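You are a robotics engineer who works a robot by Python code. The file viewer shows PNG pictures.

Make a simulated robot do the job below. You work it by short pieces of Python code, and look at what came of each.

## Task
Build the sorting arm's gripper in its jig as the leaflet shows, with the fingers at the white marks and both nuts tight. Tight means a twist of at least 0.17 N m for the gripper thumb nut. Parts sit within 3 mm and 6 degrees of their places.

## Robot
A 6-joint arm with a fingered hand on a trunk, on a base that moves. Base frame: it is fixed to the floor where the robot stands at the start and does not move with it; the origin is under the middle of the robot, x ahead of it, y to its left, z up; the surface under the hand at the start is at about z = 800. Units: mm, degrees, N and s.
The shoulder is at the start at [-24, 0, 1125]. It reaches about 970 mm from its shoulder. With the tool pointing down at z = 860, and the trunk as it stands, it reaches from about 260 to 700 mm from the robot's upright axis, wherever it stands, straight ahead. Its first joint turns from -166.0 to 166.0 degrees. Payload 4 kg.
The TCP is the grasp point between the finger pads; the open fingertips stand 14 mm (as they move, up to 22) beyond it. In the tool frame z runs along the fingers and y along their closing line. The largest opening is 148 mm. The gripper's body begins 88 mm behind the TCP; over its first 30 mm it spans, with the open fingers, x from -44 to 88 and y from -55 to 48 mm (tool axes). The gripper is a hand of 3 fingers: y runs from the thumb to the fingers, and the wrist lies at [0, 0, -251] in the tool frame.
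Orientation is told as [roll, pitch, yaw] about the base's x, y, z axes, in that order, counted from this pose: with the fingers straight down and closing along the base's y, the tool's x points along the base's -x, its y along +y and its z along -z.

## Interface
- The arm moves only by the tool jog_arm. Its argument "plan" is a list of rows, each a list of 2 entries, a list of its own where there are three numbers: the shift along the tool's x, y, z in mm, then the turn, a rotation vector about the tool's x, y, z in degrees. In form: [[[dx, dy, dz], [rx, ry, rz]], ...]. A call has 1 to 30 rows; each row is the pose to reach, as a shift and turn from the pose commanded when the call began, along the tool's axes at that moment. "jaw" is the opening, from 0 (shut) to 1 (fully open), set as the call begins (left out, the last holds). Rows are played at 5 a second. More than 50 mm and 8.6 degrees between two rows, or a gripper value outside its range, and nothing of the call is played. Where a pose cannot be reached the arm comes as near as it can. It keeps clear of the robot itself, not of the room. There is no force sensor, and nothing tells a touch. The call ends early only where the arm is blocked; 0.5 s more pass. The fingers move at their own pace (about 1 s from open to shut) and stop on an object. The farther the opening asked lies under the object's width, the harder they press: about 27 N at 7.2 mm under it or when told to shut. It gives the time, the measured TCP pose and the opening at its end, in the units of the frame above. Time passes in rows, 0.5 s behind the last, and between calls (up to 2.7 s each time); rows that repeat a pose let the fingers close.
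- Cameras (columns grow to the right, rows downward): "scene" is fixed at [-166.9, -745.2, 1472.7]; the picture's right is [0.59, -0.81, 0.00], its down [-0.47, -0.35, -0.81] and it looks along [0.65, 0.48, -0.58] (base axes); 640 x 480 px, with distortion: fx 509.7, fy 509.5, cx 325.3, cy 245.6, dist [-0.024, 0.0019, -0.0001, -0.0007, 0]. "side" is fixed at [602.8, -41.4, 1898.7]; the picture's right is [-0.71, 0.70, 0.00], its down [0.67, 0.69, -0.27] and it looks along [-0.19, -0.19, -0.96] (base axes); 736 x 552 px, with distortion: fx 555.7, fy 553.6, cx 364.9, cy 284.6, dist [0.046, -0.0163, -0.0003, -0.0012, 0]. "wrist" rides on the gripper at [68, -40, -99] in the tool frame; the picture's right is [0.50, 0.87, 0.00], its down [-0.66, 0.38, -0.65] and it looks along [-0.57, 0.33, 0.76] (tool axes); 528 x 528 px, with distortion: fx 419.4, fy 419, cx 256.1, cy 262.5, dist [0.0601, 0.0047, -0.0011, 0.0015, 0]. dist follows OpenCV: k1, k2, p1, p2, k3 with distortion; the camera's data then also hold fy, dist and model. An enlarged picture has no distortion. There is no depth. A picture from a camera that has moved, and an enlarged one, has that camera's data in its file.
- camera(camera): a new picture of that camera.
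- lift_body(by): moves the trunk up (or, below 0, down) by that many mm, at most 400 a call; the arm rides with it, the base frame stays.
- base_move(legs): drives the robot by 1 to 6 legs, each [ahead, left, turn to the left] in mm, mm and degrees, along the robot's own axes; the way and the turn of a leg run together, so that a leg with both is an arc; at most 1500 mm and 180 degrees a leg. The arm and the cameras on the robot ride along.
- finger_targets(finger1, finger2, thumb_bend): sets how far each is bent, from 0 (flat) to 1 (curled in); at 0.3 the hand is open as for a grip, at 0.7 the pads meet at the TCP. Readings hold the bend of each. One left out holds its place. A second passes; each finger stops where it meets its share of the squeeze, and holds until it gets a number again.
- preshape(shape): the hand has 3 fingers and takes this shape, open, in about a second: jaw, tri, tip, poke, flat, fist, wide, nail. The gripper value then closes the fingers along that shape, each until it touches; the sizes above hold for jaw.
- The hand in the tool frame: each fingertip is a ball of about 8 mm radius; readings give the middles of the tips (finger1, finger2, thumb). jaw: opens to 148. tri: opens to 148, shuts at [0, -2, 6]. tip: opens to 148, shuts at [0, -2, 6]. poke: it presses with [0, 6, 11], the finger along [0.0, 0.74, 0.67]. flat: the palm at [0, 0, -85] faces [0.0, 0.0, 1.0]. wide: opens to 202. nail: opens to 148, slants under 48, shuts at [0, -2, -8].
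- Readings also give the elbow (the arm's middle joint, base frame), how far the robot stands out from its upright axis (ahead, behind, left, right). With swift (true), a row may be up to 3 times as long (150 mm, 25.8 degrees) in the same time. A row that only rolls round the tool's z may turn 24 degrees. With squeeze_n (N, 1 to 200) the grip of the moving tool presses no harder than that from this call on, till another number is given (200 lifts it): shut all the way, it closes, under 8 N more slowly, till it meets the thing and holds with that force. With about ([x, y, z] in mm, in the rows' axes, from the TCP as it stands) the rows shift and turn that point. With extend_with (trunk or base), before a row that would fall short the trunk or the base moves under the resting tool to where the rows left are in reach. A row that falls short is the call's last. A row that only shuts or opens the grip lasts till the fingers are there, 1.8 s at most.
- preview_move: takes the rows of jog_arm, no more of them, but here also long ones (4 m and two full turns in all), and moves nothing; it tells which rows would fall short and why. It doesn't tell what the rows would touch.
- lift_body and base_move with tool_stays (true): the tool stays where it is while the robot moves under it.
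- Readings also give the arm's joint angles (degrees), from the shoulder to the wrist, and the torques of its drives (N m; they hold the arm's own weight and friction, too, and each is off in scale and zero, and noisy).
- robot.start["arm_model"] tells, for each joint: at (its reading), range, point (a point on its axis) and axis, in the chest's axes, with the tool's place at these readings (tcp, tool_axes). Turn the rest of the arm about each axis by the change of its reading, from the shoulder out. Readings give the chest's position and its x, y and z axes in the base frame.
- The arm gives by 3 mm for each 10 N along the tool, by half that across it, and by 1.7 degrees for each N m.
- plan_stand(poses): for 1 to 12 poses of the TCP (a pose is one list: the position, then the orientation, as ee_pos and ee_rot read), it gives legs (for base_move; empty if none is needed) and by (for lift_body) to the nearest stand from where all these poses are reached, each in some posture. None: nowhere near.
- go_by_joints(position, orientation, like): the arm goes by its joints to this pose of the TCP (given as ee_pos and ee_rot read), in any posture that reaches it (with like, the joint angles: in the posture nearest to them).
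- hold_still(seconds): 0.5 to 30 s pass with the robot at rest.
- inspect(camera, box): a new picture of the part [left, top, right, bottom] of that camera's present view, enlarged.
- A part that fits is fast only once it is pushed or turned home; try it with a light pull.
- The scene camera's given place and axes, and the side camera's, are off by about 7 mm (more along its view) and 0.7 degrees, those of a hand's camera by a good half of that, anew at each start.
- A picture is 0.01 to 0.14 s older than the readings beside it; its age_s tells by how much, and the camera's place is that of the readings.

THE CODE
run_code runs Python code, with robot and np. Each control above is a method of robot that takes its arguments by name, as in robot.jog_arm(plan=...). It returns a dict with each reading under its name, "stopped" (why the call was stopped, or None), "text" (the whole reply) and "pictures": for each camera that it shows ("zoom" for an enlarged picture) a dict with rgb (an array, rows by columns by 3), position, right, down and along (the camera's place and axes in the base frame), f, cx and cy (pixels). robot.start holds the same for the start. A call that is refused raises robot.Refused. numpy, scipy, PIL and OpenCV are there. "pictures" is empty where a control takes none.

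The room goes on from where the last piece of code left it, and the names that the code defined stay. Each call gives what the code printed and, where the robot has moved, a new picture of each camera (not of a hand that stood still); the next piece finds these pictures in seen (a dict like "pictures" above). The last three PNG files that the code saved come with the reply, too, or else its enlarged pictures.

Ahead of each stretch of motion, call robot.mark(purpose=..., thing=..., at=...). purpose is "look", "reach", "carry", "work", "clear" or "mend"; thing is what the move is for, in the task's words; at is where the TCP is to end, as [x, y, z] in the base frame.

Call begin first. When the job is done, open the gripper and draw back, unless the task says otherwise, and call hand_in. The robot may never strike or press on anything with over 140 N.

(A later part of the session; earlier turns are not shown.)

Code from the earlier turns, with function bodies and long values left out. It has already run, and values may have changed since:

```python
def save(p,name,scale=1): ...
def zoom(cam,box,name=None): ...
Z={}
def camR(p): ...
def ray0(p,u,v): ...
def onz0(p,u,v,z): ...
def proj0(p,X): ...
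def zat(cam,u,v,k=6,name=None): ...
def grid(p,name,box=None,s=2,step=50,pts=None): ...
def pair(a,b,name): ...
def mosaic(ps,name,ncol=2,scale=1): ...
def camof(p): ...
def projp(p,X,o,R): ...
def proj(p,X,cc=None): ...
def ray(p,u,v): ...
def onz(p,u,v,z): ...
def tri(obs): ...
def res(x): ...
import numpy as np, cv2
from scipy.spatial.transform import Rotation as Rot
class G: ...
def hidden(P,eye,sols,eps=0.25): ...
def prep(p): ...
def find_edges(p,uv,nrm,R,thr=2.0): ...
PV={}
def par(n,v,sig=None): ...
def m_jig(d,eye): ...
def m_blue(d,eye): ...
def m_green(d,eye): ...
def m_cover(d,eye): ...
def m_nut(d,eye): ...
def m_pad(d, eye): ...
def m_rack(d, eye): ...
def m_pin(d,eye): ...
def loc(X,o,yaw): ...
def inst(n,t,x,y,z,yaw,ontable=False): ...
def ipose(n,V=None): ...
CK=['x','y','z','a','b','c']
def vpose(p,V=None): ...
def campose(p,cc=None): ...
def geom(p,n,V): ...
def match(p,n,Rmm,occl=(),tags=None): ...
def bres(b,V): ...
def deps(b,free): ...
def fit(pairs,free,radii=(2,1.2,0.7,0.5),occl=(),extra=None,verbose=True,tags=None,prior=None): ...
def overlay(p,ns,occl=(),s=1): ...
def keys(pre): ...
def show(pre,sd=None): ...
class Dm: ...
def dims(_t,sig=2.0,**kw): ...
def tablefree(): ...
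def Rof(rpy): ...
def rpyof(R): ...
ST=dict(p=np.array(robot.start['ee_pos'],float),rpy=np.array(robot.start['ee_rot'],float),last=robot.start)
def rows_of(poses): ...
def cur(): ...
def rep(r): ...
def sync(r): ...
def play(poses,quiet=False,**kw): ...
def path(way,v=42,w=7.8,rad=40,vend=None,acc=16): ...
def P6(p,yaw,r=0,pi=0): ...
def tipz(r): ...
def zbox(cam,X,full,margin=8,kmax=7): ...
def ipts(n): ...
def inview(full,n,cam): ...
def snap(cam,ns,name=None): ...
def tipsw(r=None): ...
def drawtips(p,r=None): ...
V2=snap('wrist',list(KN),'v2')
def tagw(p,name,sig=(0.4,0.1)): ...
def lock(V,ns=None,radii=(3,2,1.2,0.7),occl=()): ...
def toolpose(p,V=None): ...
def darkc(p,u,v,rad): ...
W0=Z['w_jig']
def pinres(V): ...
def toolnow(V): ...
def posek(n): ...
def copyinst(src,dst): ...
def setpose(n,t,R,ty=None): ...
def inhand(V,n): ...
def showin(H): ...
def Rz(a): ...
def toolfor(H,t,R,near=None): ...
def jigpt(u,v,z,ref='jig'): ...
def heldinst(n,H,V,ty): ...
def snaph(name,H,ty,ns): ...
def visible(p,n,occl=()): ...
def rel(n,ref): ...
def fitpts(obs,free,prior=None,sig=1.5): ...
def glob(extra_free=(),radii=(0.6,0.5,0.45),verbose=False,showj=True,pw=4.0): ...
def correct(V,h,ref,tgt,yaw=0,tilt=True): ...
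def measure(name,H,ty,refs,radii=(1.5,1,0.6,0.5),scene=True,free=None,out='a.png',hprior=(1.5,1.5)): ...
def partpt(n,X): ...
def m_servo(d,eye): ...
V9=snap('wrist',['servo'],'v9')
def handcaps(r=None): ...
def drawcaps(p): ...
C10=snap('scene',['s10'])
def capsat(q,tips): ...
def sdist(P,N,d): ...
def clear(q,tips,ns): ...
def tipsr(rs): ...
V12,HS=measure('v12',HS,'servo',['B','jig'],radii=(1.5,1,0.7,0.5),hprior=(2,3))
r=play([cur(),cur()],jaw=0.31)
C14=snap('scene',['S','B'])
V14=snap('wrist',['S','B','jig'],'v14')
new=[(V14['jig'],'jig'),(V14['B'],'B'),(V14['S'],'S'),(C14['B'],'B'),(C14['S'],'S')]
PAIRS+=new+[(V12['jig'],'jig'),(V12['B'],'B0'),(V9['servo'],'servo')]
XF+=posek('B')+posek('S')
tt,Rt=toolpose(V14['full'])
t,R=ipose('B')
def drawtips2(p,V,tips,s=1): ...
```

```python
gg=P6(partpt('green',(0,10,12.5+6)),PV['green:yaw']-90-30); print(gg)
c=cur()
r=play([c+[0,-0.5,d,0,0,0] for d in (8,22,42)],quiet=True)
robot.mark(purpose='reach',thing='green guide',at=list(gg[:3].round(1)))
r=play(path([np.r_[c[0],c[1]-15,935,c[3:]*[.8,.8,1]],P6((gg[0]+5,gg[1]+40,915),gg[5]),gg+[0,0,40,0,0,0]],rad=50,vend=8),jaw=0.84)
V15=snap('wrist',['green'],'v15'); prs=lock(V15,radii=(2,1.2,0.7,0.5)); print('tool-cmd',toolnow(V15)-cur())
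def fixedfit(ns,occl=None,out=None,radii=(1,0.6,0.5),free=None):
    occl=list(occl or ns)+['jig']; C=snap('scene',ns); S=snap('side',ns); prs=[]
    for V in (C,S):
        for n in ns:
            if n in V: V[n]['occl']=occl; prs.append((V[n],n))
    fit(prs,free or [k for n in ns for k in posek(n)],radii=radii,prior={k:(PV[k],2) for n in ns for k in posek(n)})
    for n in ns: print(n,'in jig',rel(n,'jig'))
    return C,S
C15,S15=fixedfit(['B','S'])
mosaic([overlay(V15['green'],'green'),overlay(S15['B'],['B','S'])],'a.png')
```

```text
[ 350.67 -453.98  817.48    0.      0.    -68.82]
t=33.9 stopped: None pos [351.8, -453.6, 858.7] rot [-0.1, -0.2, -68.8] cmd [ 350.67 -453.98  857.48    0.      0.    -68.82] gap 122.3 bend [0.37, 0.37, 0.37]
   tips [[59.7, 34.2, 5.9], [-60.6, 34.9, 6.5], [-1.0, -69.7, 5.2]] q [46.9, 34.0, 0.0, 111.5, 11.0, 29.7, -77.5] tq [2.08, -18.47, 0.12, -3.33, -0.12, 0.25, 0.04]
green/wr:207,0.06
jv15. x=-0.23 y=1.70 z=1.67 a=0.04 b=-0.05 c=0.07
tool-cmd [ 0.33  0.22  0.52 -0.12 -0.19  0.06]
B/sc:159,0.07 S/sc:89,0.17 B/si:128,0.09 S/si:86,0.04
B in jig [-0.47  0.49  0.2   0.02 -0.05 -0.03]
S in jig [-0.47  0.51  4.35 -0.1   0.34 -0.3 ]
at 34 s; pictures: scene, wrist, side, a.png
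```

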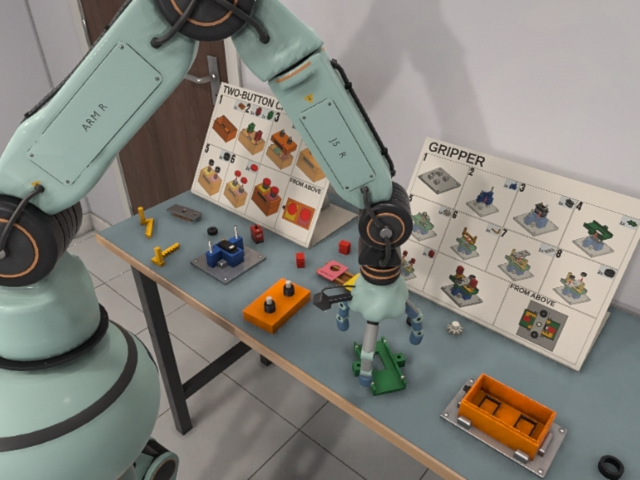

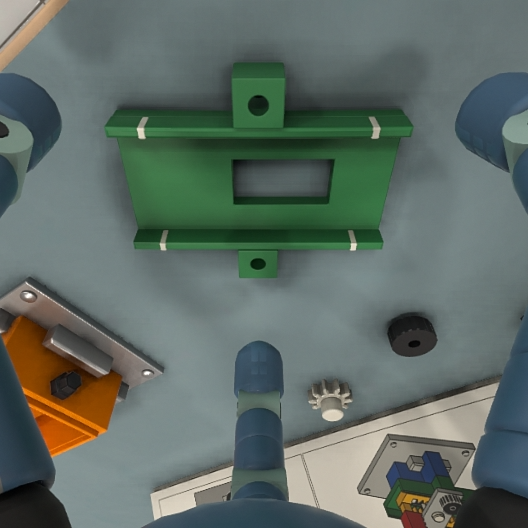

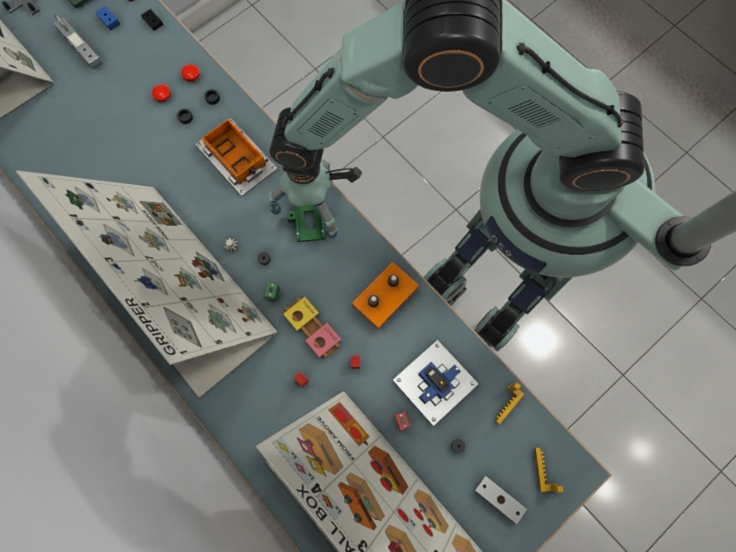

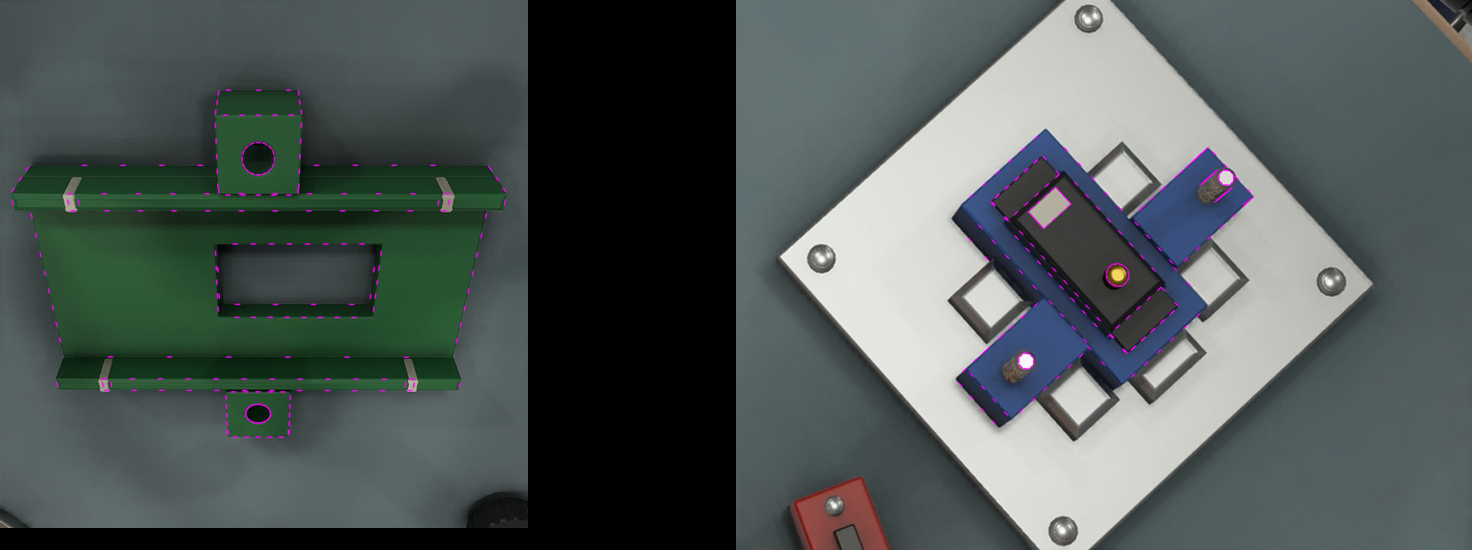

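```python
V15['n1']=tagw(zbox('wrist',ipts('n1'),V15['full']),'v15'); V15['pin']=tagw(zbox('wrist',ipts('pin'),V15['full']),'v15')
PAIRS+=[(V15[n],n) for n in ('green','n1','pin')]
gq=gg-[0.4,0.0,0.5,0,0,0]
r=play(path([gq],v=24,acc=12,vend=5))
V16=snap('wrist',['green'],'v16'); lock(V16,radii=(1.5,1,0.6))
t,R=ipose('green'); tt,Rt=toolpose(V16['full']); print('tcp in part',R.T@(tt-t))
r=play([cur()],jaw=0,squeeze_n=10)
def regrip(V0,n,name,radii=(3,2,1.2,0.7,0.5),free=None,init=None):
    V=snap('wrist',[n],name); h='g'+name; copyinst(n,h)
    t0,R0_=toolpose(V0['full']); j=V['full']['jit']; t1,R1=toolpose(V['full'])
    for k,v in zip(CK,np.r_[t0-t1,np.degrees(Rot.from_matrix(R0_@R1.T).as_rotvec())]): PV[j+k]=v
    if init is not None: init(h)
    C=snap('scene',[h]); prs=[(V[n],h)]+([(C[h],h)] if h in C else [])
    pri={k:(PV[k],4) for k in posek(h)}
    fit(prs,[h+':'+k for k in ('x','y','yaw')],radii=radii,prior=pri,verbose=False); fit(prs,[h+':'+k for k in free] if free else posek(h),radii=radii[-3:],prior=pri)
    H=inhand(V,h); showin(H); print('moved',rel(h,n),'tips in part',(np.array(ST['last']['fingertips'])-H[0])@H[1])
    mosaic([overlay(p,h) for p,_ in prs],'a.png'); V['h']=h; V['scene']=C.get(h); return V,H
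V17,HG=regrip(V16,'green','v17',radii=(5,3,2,1.2,0.7,0.5))
```

```text
t=35.0 stopped: None pos [353.1, -454.4, 817.0] rot [-0.1, -0.3, -68.7] cmd [ 350.27 -453.98  816.98    0.      0.    -68.82] gap 122.3 bend [0.37, 0.37, 0.37]
   tips [[59.7, 34.2, 5.9], [-60.6, 34.9, 6.5], [-1.0, -69.7, 5.2]] q [46.5, 39.3, 0.0, 110.6, 12.7, 25.2, -79.0] tq [2.7, -19.75, 0.18, -2.86, 0.05, 0.17, -0.05]
green/wr:206,0.06
jv16. x=0.24 y=0.32 z=0.64 a=0.08 b=0.00 c=0.06
tcp in part [-0.25  9.   17.46]
t=37.1 stopped: None pos [353.0, -454.3, 817.2] rot [-0.1, -0.3, -68.8] cmd [ 350.27 -453.98  816.98    0.      0.    -68.82] gap 92.5 bend [0.48, 0.44, 0.44]
   tips [[43.1, 20.1, 5.9], [-49.3, 27.8, 6.1], [0.1, -55.3, 5.1]] q [46.5, 39.3, 0.0, 110.7, 12.7, 25.2, -79.0] tq [2.55, -19.33, 0.12, -3.44, -0.04, 0.21, -0.06]
gv17/wr:184,0.08 gv17/sc:161,0.07
in hand [-6.48  1.4  17.43] tilt/yaw [  0.16  -0.19 119.99]
moved [-2.32  2.63  0.06 -0.01  0.01  0.1 ] tips in part [[ 41.01  33.63  11.3 ]
 [  1.5  -50.25  11.46]
 [-45.78  34.07  12.38]]
at 37 s; pictures: scene, wrist, side, a.png
```

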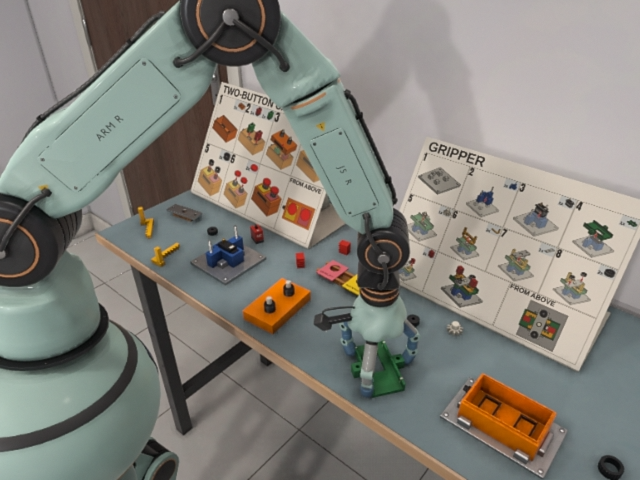

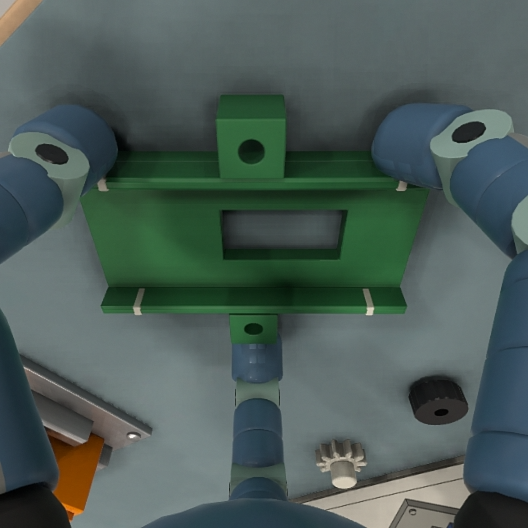

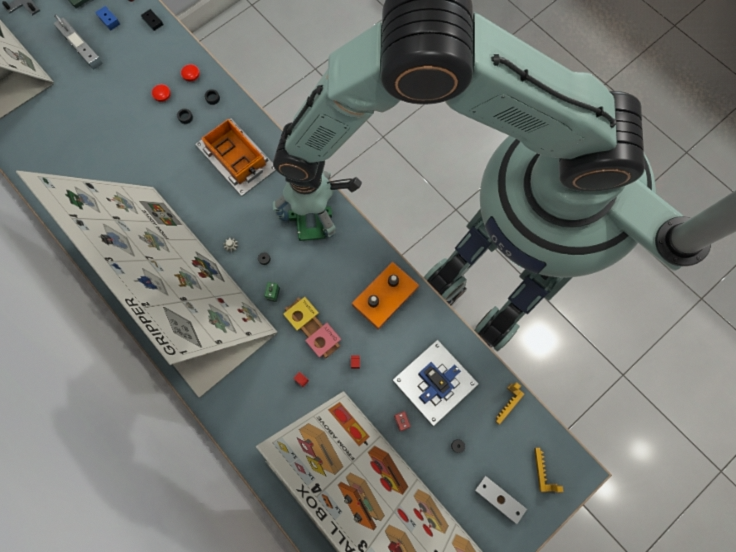

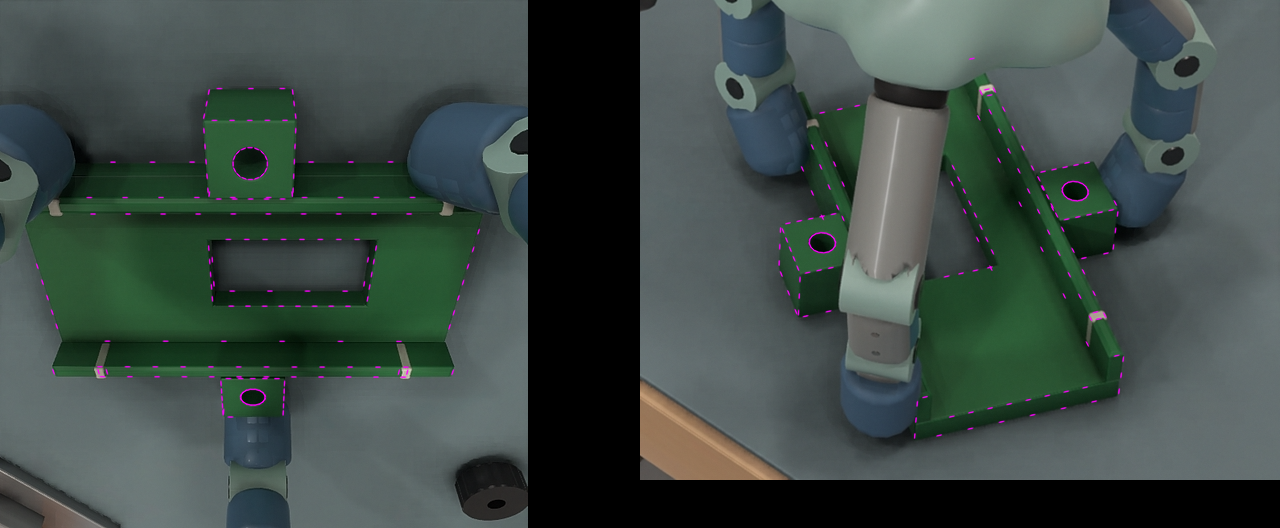

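```python
q=toolfor(HG,partpt('B',(0,0,72)),Rz(PV['B:yaw']),near=-210); print(q)
robot.mark(purpose='carry',thing='green guide',at=list((q[:3]-[0,0,39.5]).round(1)))
c=cur()
r=play(path([c+[0,0,50,0,0,0],P6((365,-390,915),c[5]-22),np.r_[q[0],q[1]-10,915,q[3:]+[0,0,3]],q],rad=40,w=8.2,vend=6))
V18,HG=measure('v18',HG,'green',['B','jig','S'],radii=(2.5,1.5,1,0.7,0.5),hprior=(2,3))
print('tips in part',(np.array(r['fingertips'])-HG[0])@HG[1])
```

```text
[ 429.4   -27.26  896.48   -0.08   -0.23 -213.25]
t=41.7 stopped: None pos [429.8, -27.9, 896.6] rot [-0.2, 0.0, 147.0] cmd [ 429.4   -27.26  896.48   -0.08   -0.23 -213.25] gap 90.5 bend [0.49, 0.44, 0.45]
   tips [[43.1, 20.1, 5.9], [-50.5, 26.8, 6.3], [0.1, -55.3, 5.1]] q [-11.9, 21.1, 0.0, 123.8, -3.0, 27.6, 137.4] tq [0.76, -14.9, 0.11, -3.51, 0.06, 0.1, -0.01]
B/wr:72,0.08 jig/wr:86,0.08 S/wr:8,0.08 hv18/wr:188,0.13 hv18/sc:185,0.10
jv18. x=0.52 y=-0.45 z=0.60 a=-0.09 b=0.06 c=0.01
in hand [-6.85  1.11 17.47] tilt/yaw [  0.    -0.21 119.9 ]
tool-cmd [-0.12 -0.83 -0.1  -0.02  0.21  0.29] rel to B [ 0.46 -0.2  71.83  0.01 -0.06  0.21]
tips in part [[ 41.4   33.84  11.42]
 [  0.55 -50.64  11.17]
 [-45.4   34.15  12.54]]
at 42 s; pictures: scene, wrist, side, a.png
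```

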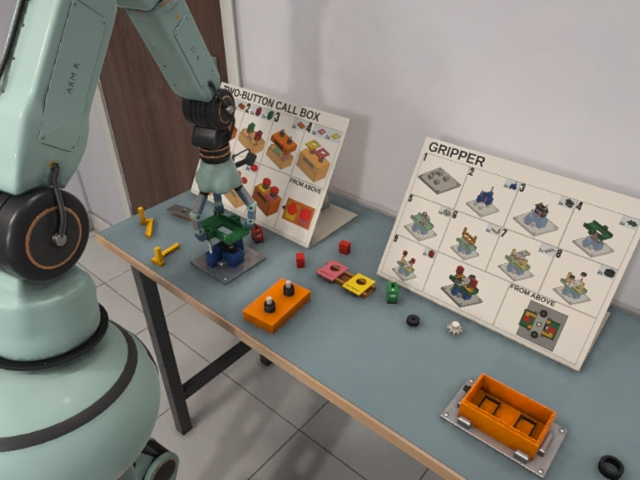

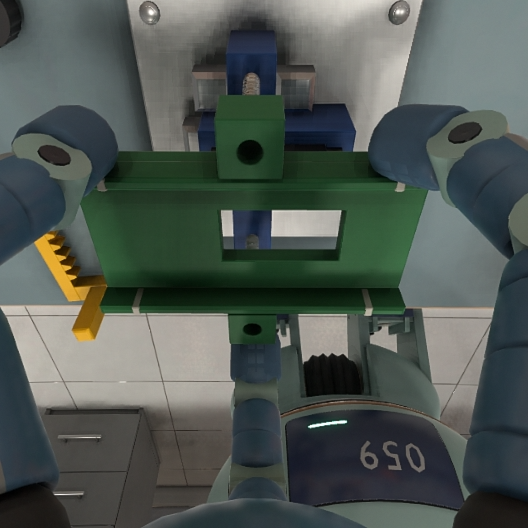

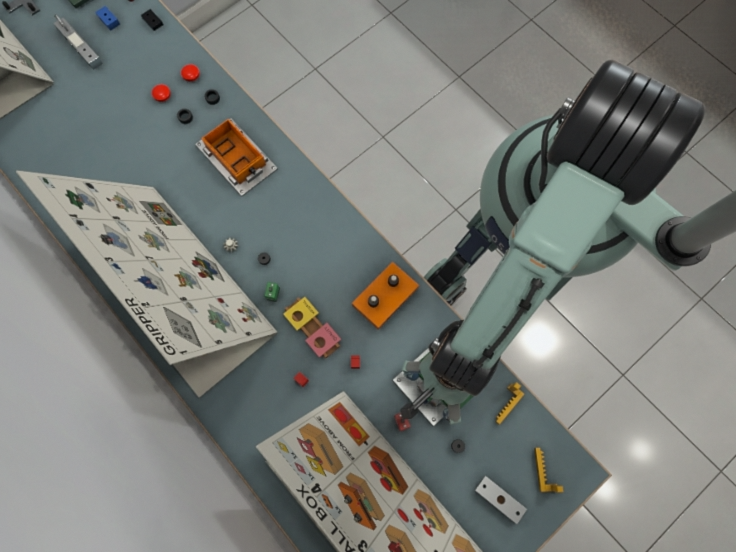

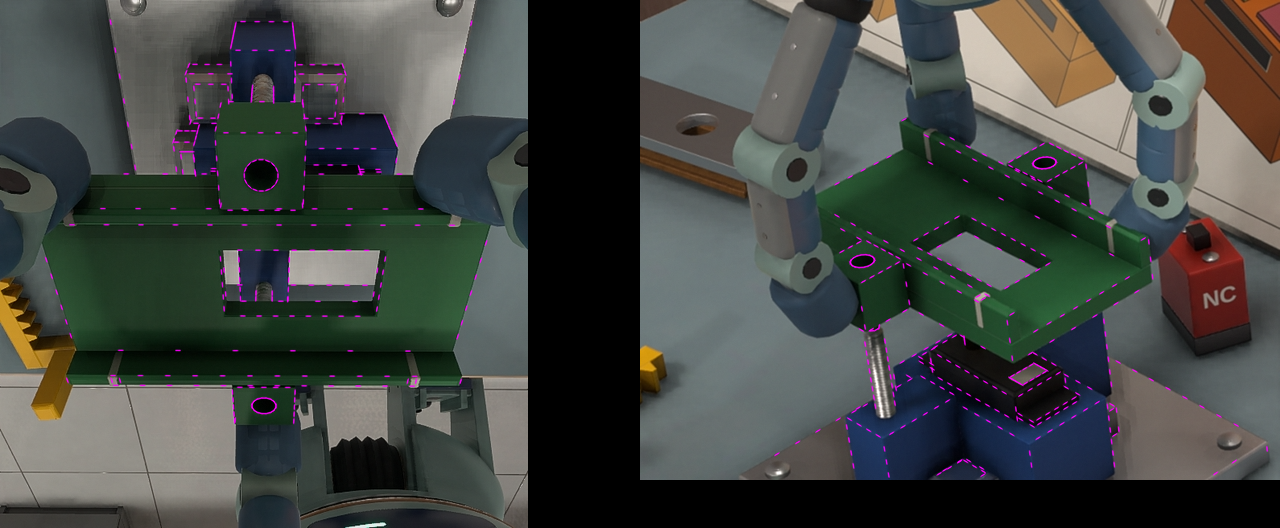

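```python
q=correct(V18,'hv18','B',(0,-0.1,67.5)); print(q-cur())
r=play([q]+[q+[0,0,-d,0,0,0] for d in (2.5,5,8,12)])
V19,HG=measure('v19',HG,'green',['B','jig'],radii=(2.5,1.5,1,0.7,0.5),hprior=(2,3))
```

```text
[ 0.13  0.4  -4.34 -0.08 -0.08 -0.21]
t=43.2 stopped: None pos [430.1, -27.8, 881.5] rot [-0.2, -0.1, 146.6] cmd [ 429.53  -26.86  880.14   -0.16   -0.32 -213.46] gap 90.4 bend [0.49, 0.44, 0.45]
   tips [[43.1, 20.1, 5.9], [-50.5, 26.8, 6.3], [0.1, -55.3, 5.1]] q [-11.9, 23.3, 0.0, 123.9, -3.3, 25.4, 138.3] tq [0.33, -15.46, 0.04, -3.59, 0.05, 0.11, 0.11]
B/wr:58,0.05 jig/wr:84,0.12 hv19/wr:189,0.09 hv19/sc:182,0.09
jv19. x=-0.92 y=0.33 z=-0.19 a=-0.03 b=0.01 c=0.07
in hand [-7.09  1.32 17.7 ] tilt/yaw [ -0.02  -0.27 119.93]
tool-cmd [ 0.17 -0.25  0.72 -0.    0.26  0.07] rel to B [-0.57 -0.14 56.09 -0.01 -0.05 -0.2 ]
at 43 s; pictures: scene, wrist, side, a.png
```

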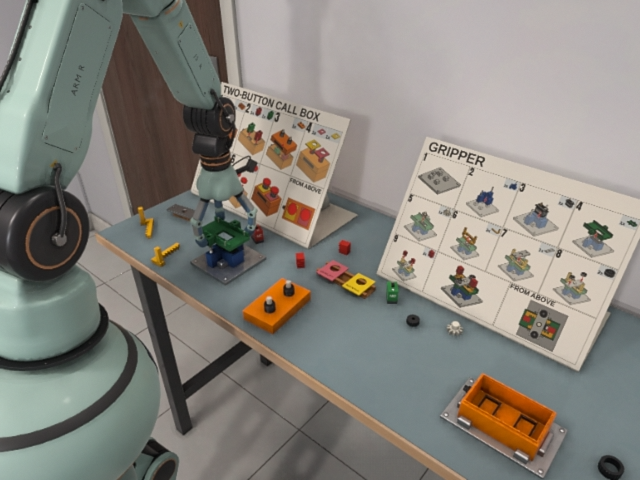

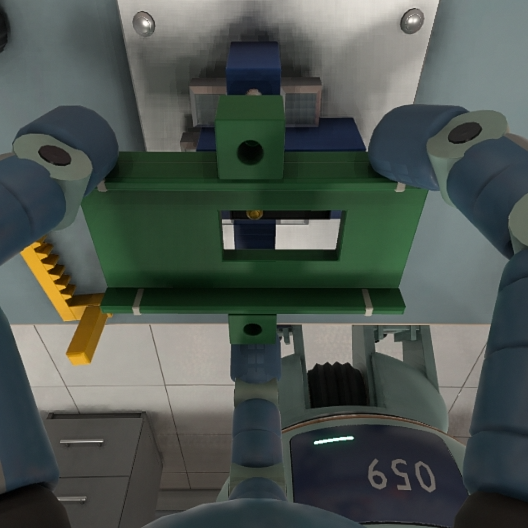

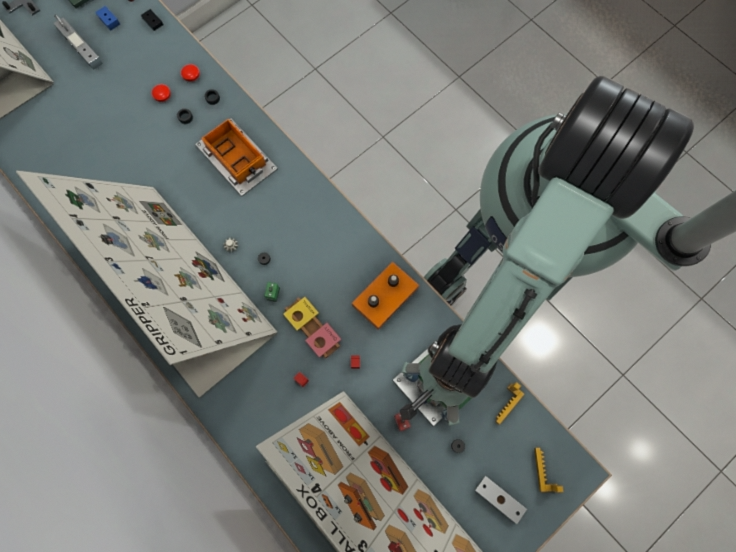

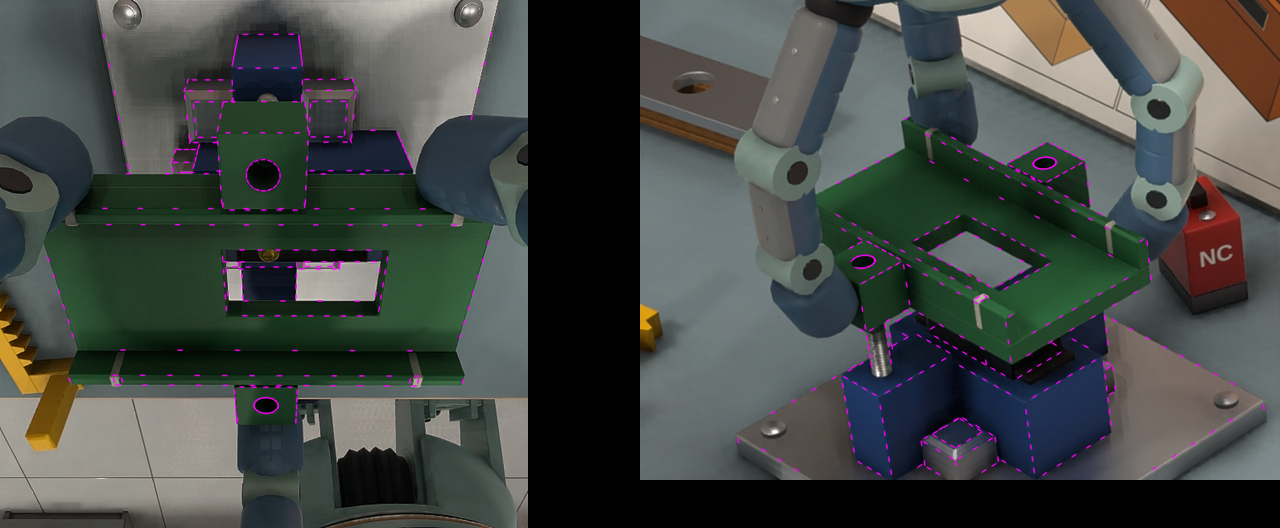

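```python
c=cur()+[-0.1,-0.4,0,0,0,0.1]
r=play([c+[0,0,-d,0,0,0] for d in (5,11,16,20,22.5,24.4)])
V20,HG=measure('v20',HG,'green',['B','jig'],radii=(2.5,1.5,1,0.7,0.5),hprior=(2,3))
```

```text
t=44.7 stopped: None pos [429.8, -27.6, 857.7] rot [-0.2, -0.2, 146.6] cmd [ 429.43  -27.26  855.74   -0.16   -0.32 -213.36] gap 89.9 bend [0.49, 0.44, 0.45]
   tips [[43.1, 20.1, 5.9], [-50.5, 26.8, 6.3], [0.1, -55.3, 5.1]] q [-11.7, 26.7, 0.0, 123.8, -3.6, 22.0, 138.4] tq [0.97, -14.98, 0.18, -2.7, 0.06, 0.31, 0.01]
B/wr:60,0.06 jig/wr:62,0.13 hv20/wr:173,0.14 hv20/sc:166,0.12
jv20. x=0.37 y=0.61 z=0.63 a=-0.06 b=0.05 c=0.07
in hand [-7.05  1.14 16.78] tilt/yaw [  0.03  -0.13 119.94]
tool-cmd [ 0.18 -0.91  1.24  0.04  0.32 -0.06] rel to B [ 0.36 -0.04 33.12  0.06  0.02 -0.21]
at 45 s; pictures: scene, wrist, side, a.png
```

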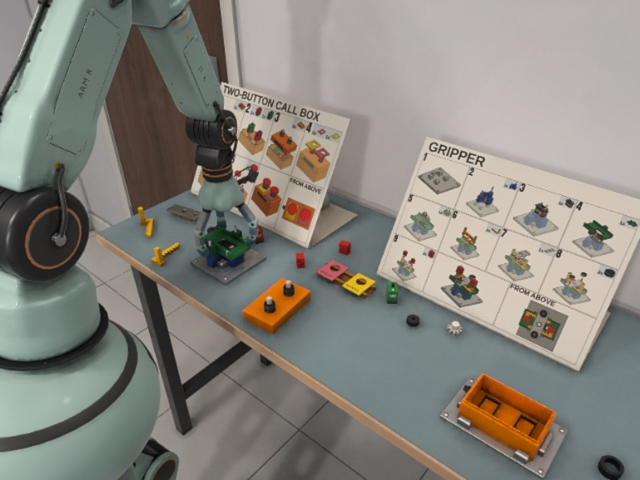

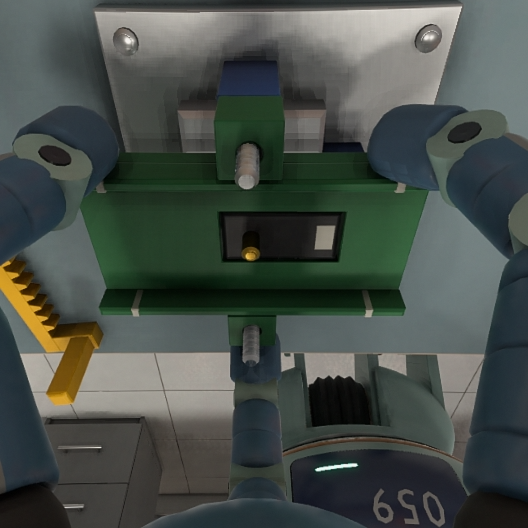

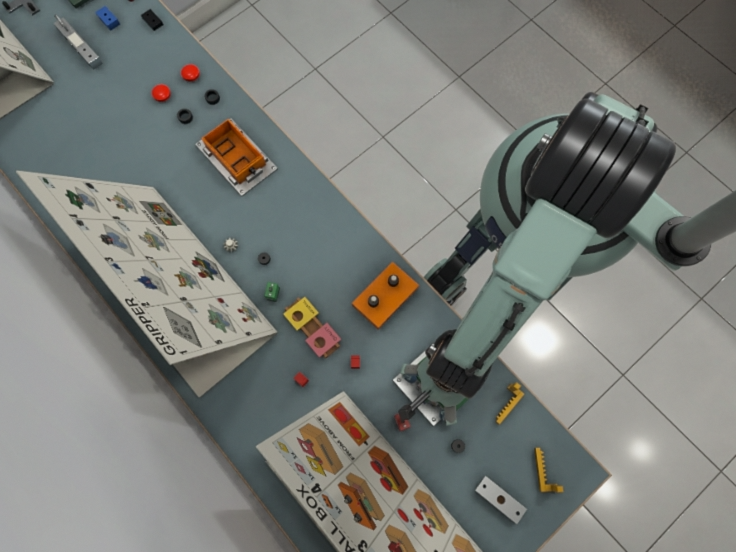

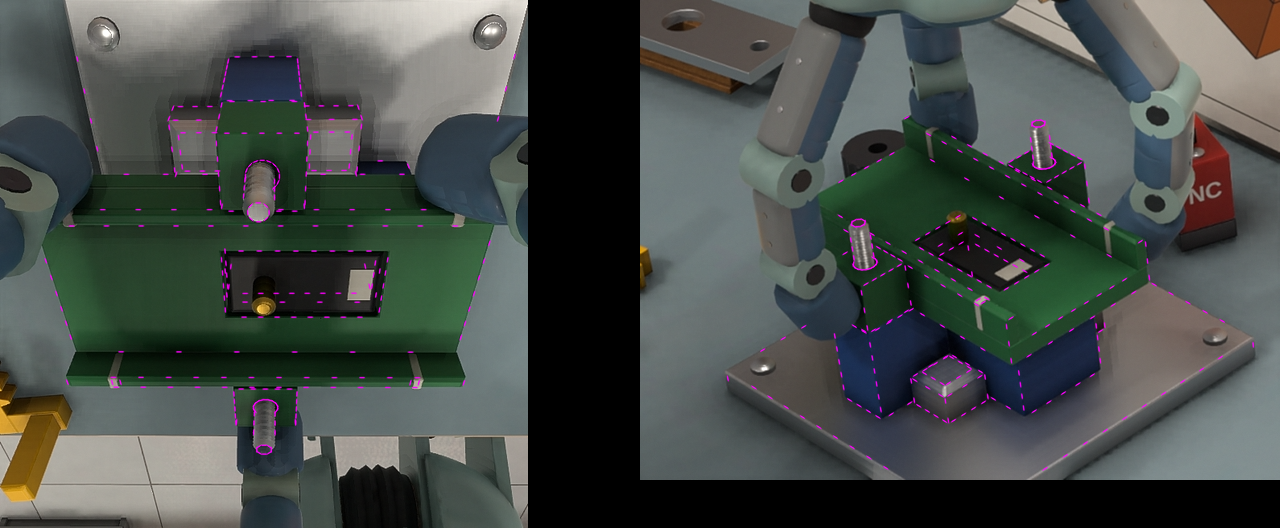

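```python
copyinst('hv20','G')
gp=P6(partpt('pin',(0,0,16.7+6)),-98.1); print(gp,PV['pin:yaw'])
robot.mark(purpose='clear',thing='green guide',at=[429,-27,900])
c=cur()
r=play([c,c+[0,0,2,0,0,0],c+[0,0,18,0,0,0],c+[0,0,42,0,0,0]],jaw=0.76,quiet=True)
robot.mark(purpose='reach',thing='pinion',at=list(gp[:3].round(1)))
r=play(path([P6((c[0],c[1]-40,935),c[5]+10),P6((gp[0]-45,gp[1]+40,915),gp[5]-12),P6((gp[0],gp[1],880),gp[5]),gp+[0,0,30,0,0,0]],rad=50,w=8.3,vend=8),jaw=0.22)
V21=snap('wrist',['pin','n1'],'v21'); prs=lock(V21,radii=(2,1.2,0.7,0.5)); print('tool-cmd',toolnow(V21)-cur())
C21,S21=fixedfit(['B','S','G'])
mosaic([overlay(V21['pin'],'pin'),overlay(S21['G'],['B','S','G'])],'a.png')
```

```text
[ 519.18 -526.46  821.68    0.      0.    -98.1 ] -125.1934712930665
t=50.6 stopped: None pos [520.2, -527.2, 851.1] rot [0.0, 0.2, -98.1] cmd [ 519.18 -526.46  851.68    0.      0.    -98.1 ] gap 31.7 bend [0.61, 0.62, 0.62]
   tips [[21.1, 11.5, 5.6], [-21.4, 12.2, 6.6], [0.0, -23.2, 5.4]] q [40.6, 54.1, 0.0, 67.3, 6.3, 53.0, -36.1] tq [3.21, -23.6, 0.02, -5.64, -0.06, 0.19, 0.01]
pin/wr:157,0.03
jv21. x=-0.05 y=0.64 z=-0.55 a=0.00 b=-0.01 c=-0.01
tool-cmd [-0.23 -1.5  -0.92  0.04  0.01  0.17]
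B/sc:65,0.07 S/sc:55,0.10 G/sc:197,0.11 B/si:39,0.06 S/si:59,0.04 G/si:198,0.13
B in jig [-0.59  0.55  0.22  0.02  0.07 -0.07]
S in jig [-0.73  0.55  4.53  0.2   0.78 -0.11]
G in jig [-0.26 -0.05 33.24  0.02 -0.04 -0.1 ]
at 51 s; pictures: scene, wrist, side, a.png
```

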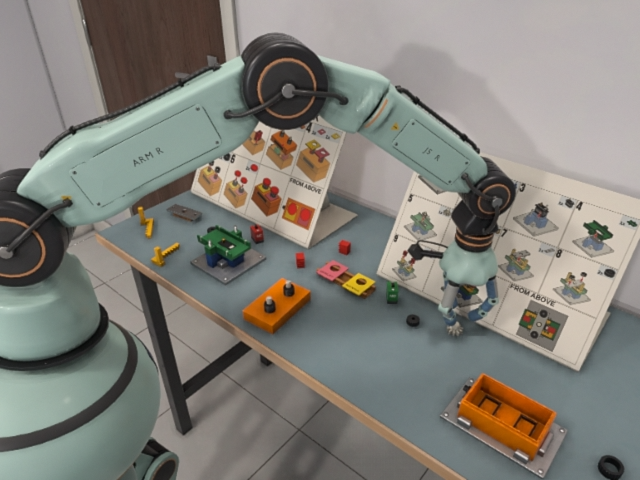

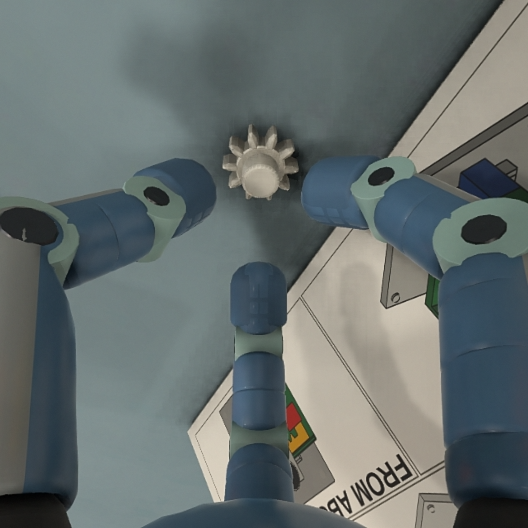

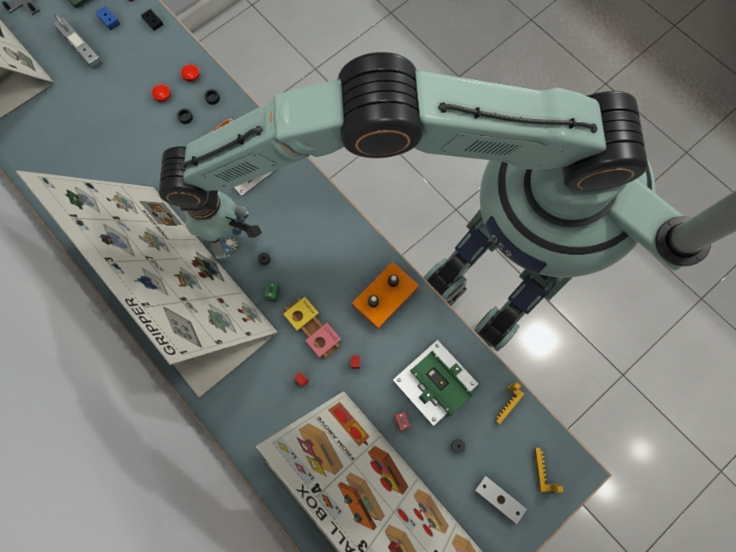

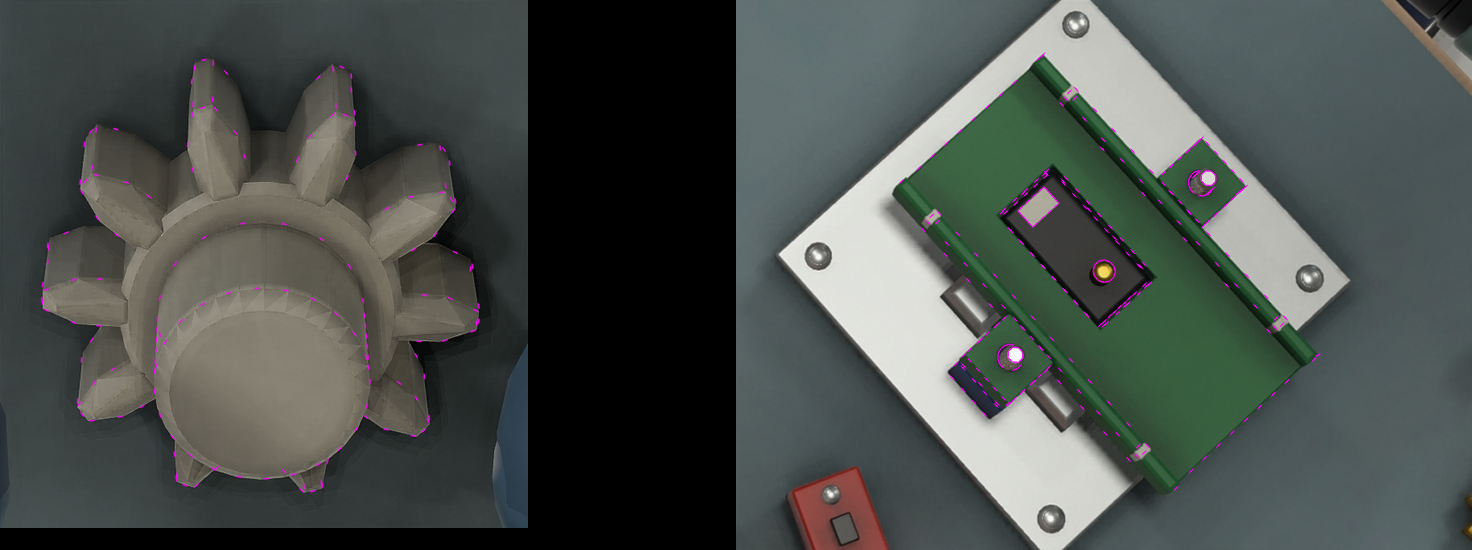

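```python
PAIRS+=[(V21['pin'],'pin')]
r=play(path([gp-[0.3,-1.4,-0.3,0,0,0]],v=16,acc=10,vend=4))
V22=snap('wrist',['pin'],'v22'); lock(V22,radii=(1.5,1,0.6))
def tcpin(V,n):
    t,R=ipose(n); tt,Rt=toolpose(V['full']); print('tcp in',n,R.T@(tt-t),'world offset',tt-t,'tool-cmd',toolnow(V)-cur()); return tt-t
tcpin(V22,'pin')
C22=snap('scene',['pin']); mosaic([overlay(V22['pin'],'pin'),drawtips2(C22['pin'],V22['full'],r['fingertips'])],'a.png')
```

```text
t=51.7 stopped: None pos [519.8, -525.7, 823.8] rot [0.1, 0.1, -98.1] cmd [ 518.88 -525.06  821.98    0.      0.    -98.1 ] gap 31.7 bend [0.61, 0.62, 0.62]
   tips [[21.1, 11.5, 5.6], [-21.4, 12.2, 6.6], [0.0, -23.2, 5.4]] q [40.3, 56.7, 0.0, 67.0, 6.4, 50.6, -36.1] tq [2.87, -25.16, 0.13, -5.19, 0.04, 0.17, -0.02]
pin/wr:137,0.03
jv22. x=0.39 y=-0.70 z=-0.36 a=-0.00 b=-0.02 c=-0.02
tcp in pin [ 0.57  0.25 23.07] world offset [-0.12 -0.61 23.07] tool-cmd [ 0.18 -2.01  0.07  0.06  0.1   0.1 ]
at 52 s; pictures: scene, wrist, side, a.png
```

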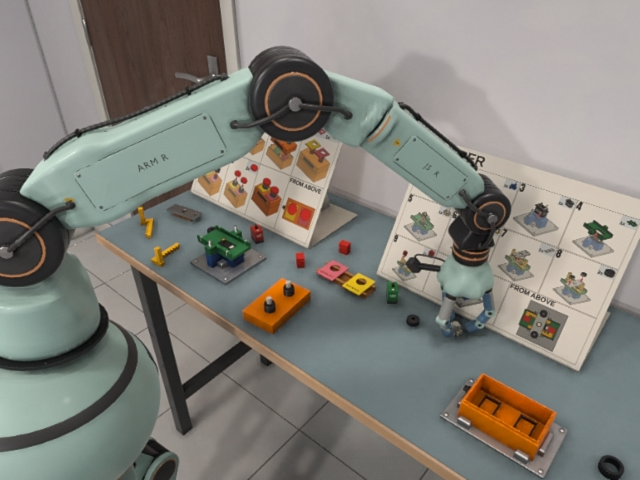

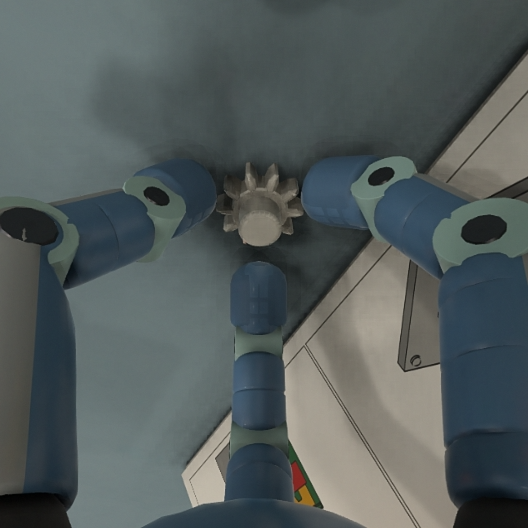

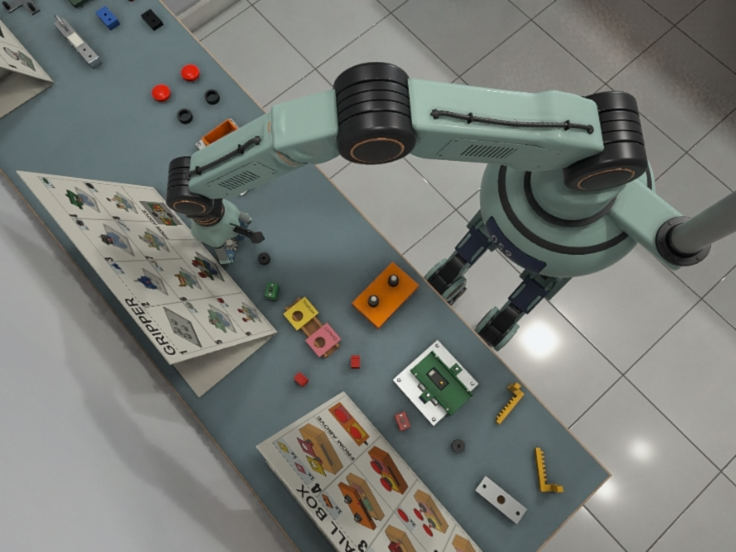

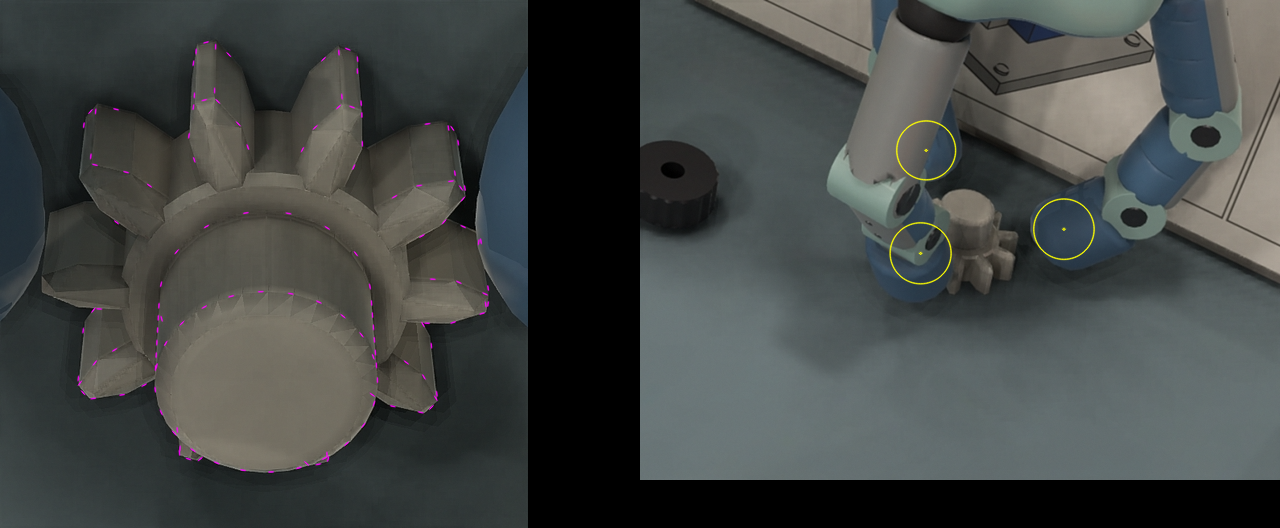

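```python
r=play([cur()],jaw=0,squeeze_n=8)
V23,HP=regrip(V22,'pin','v23',radii=(1.5,1.2,0.7,0.5))
```

```text
t=53.4 stopped: None pos [519.6, -525.5, 823.9] rot [0.1, 0.1, -98.1] cmd [ 518.88 -525.06  821.98    0.      0.    -98.1 ] gap 11.7 bend [0.68, 0.67, 0.67]
   tips [[9.4, 5.8, 4.7], [-12.4, 6.5, 4.5], [-0.1, -12.8, 5.7]] q [40.3, 56.7, 0.0, 67.0, 6.4, 50.6, -36.1] tq [2.91, -24.88, 0.04, -5.53, -0.05, 0.26, 0.07]
gv23/wr:30,0.06 gv23/sc:58,0.13
in hand [-1.1  -0.16 23.09] tilt/yaw [ -0.82   0.92 -27.49]
moved [ 1.57  0.62 -0.02 -0.81  1.03 -0.29] tips in part [[-12.35   0.18  18.2 ]
 [  6.66  10.85  18.86]
 [  4.67 -11.92  17.3 ]]
at 53 s; pictures: scene, wrist, side, a.png
```

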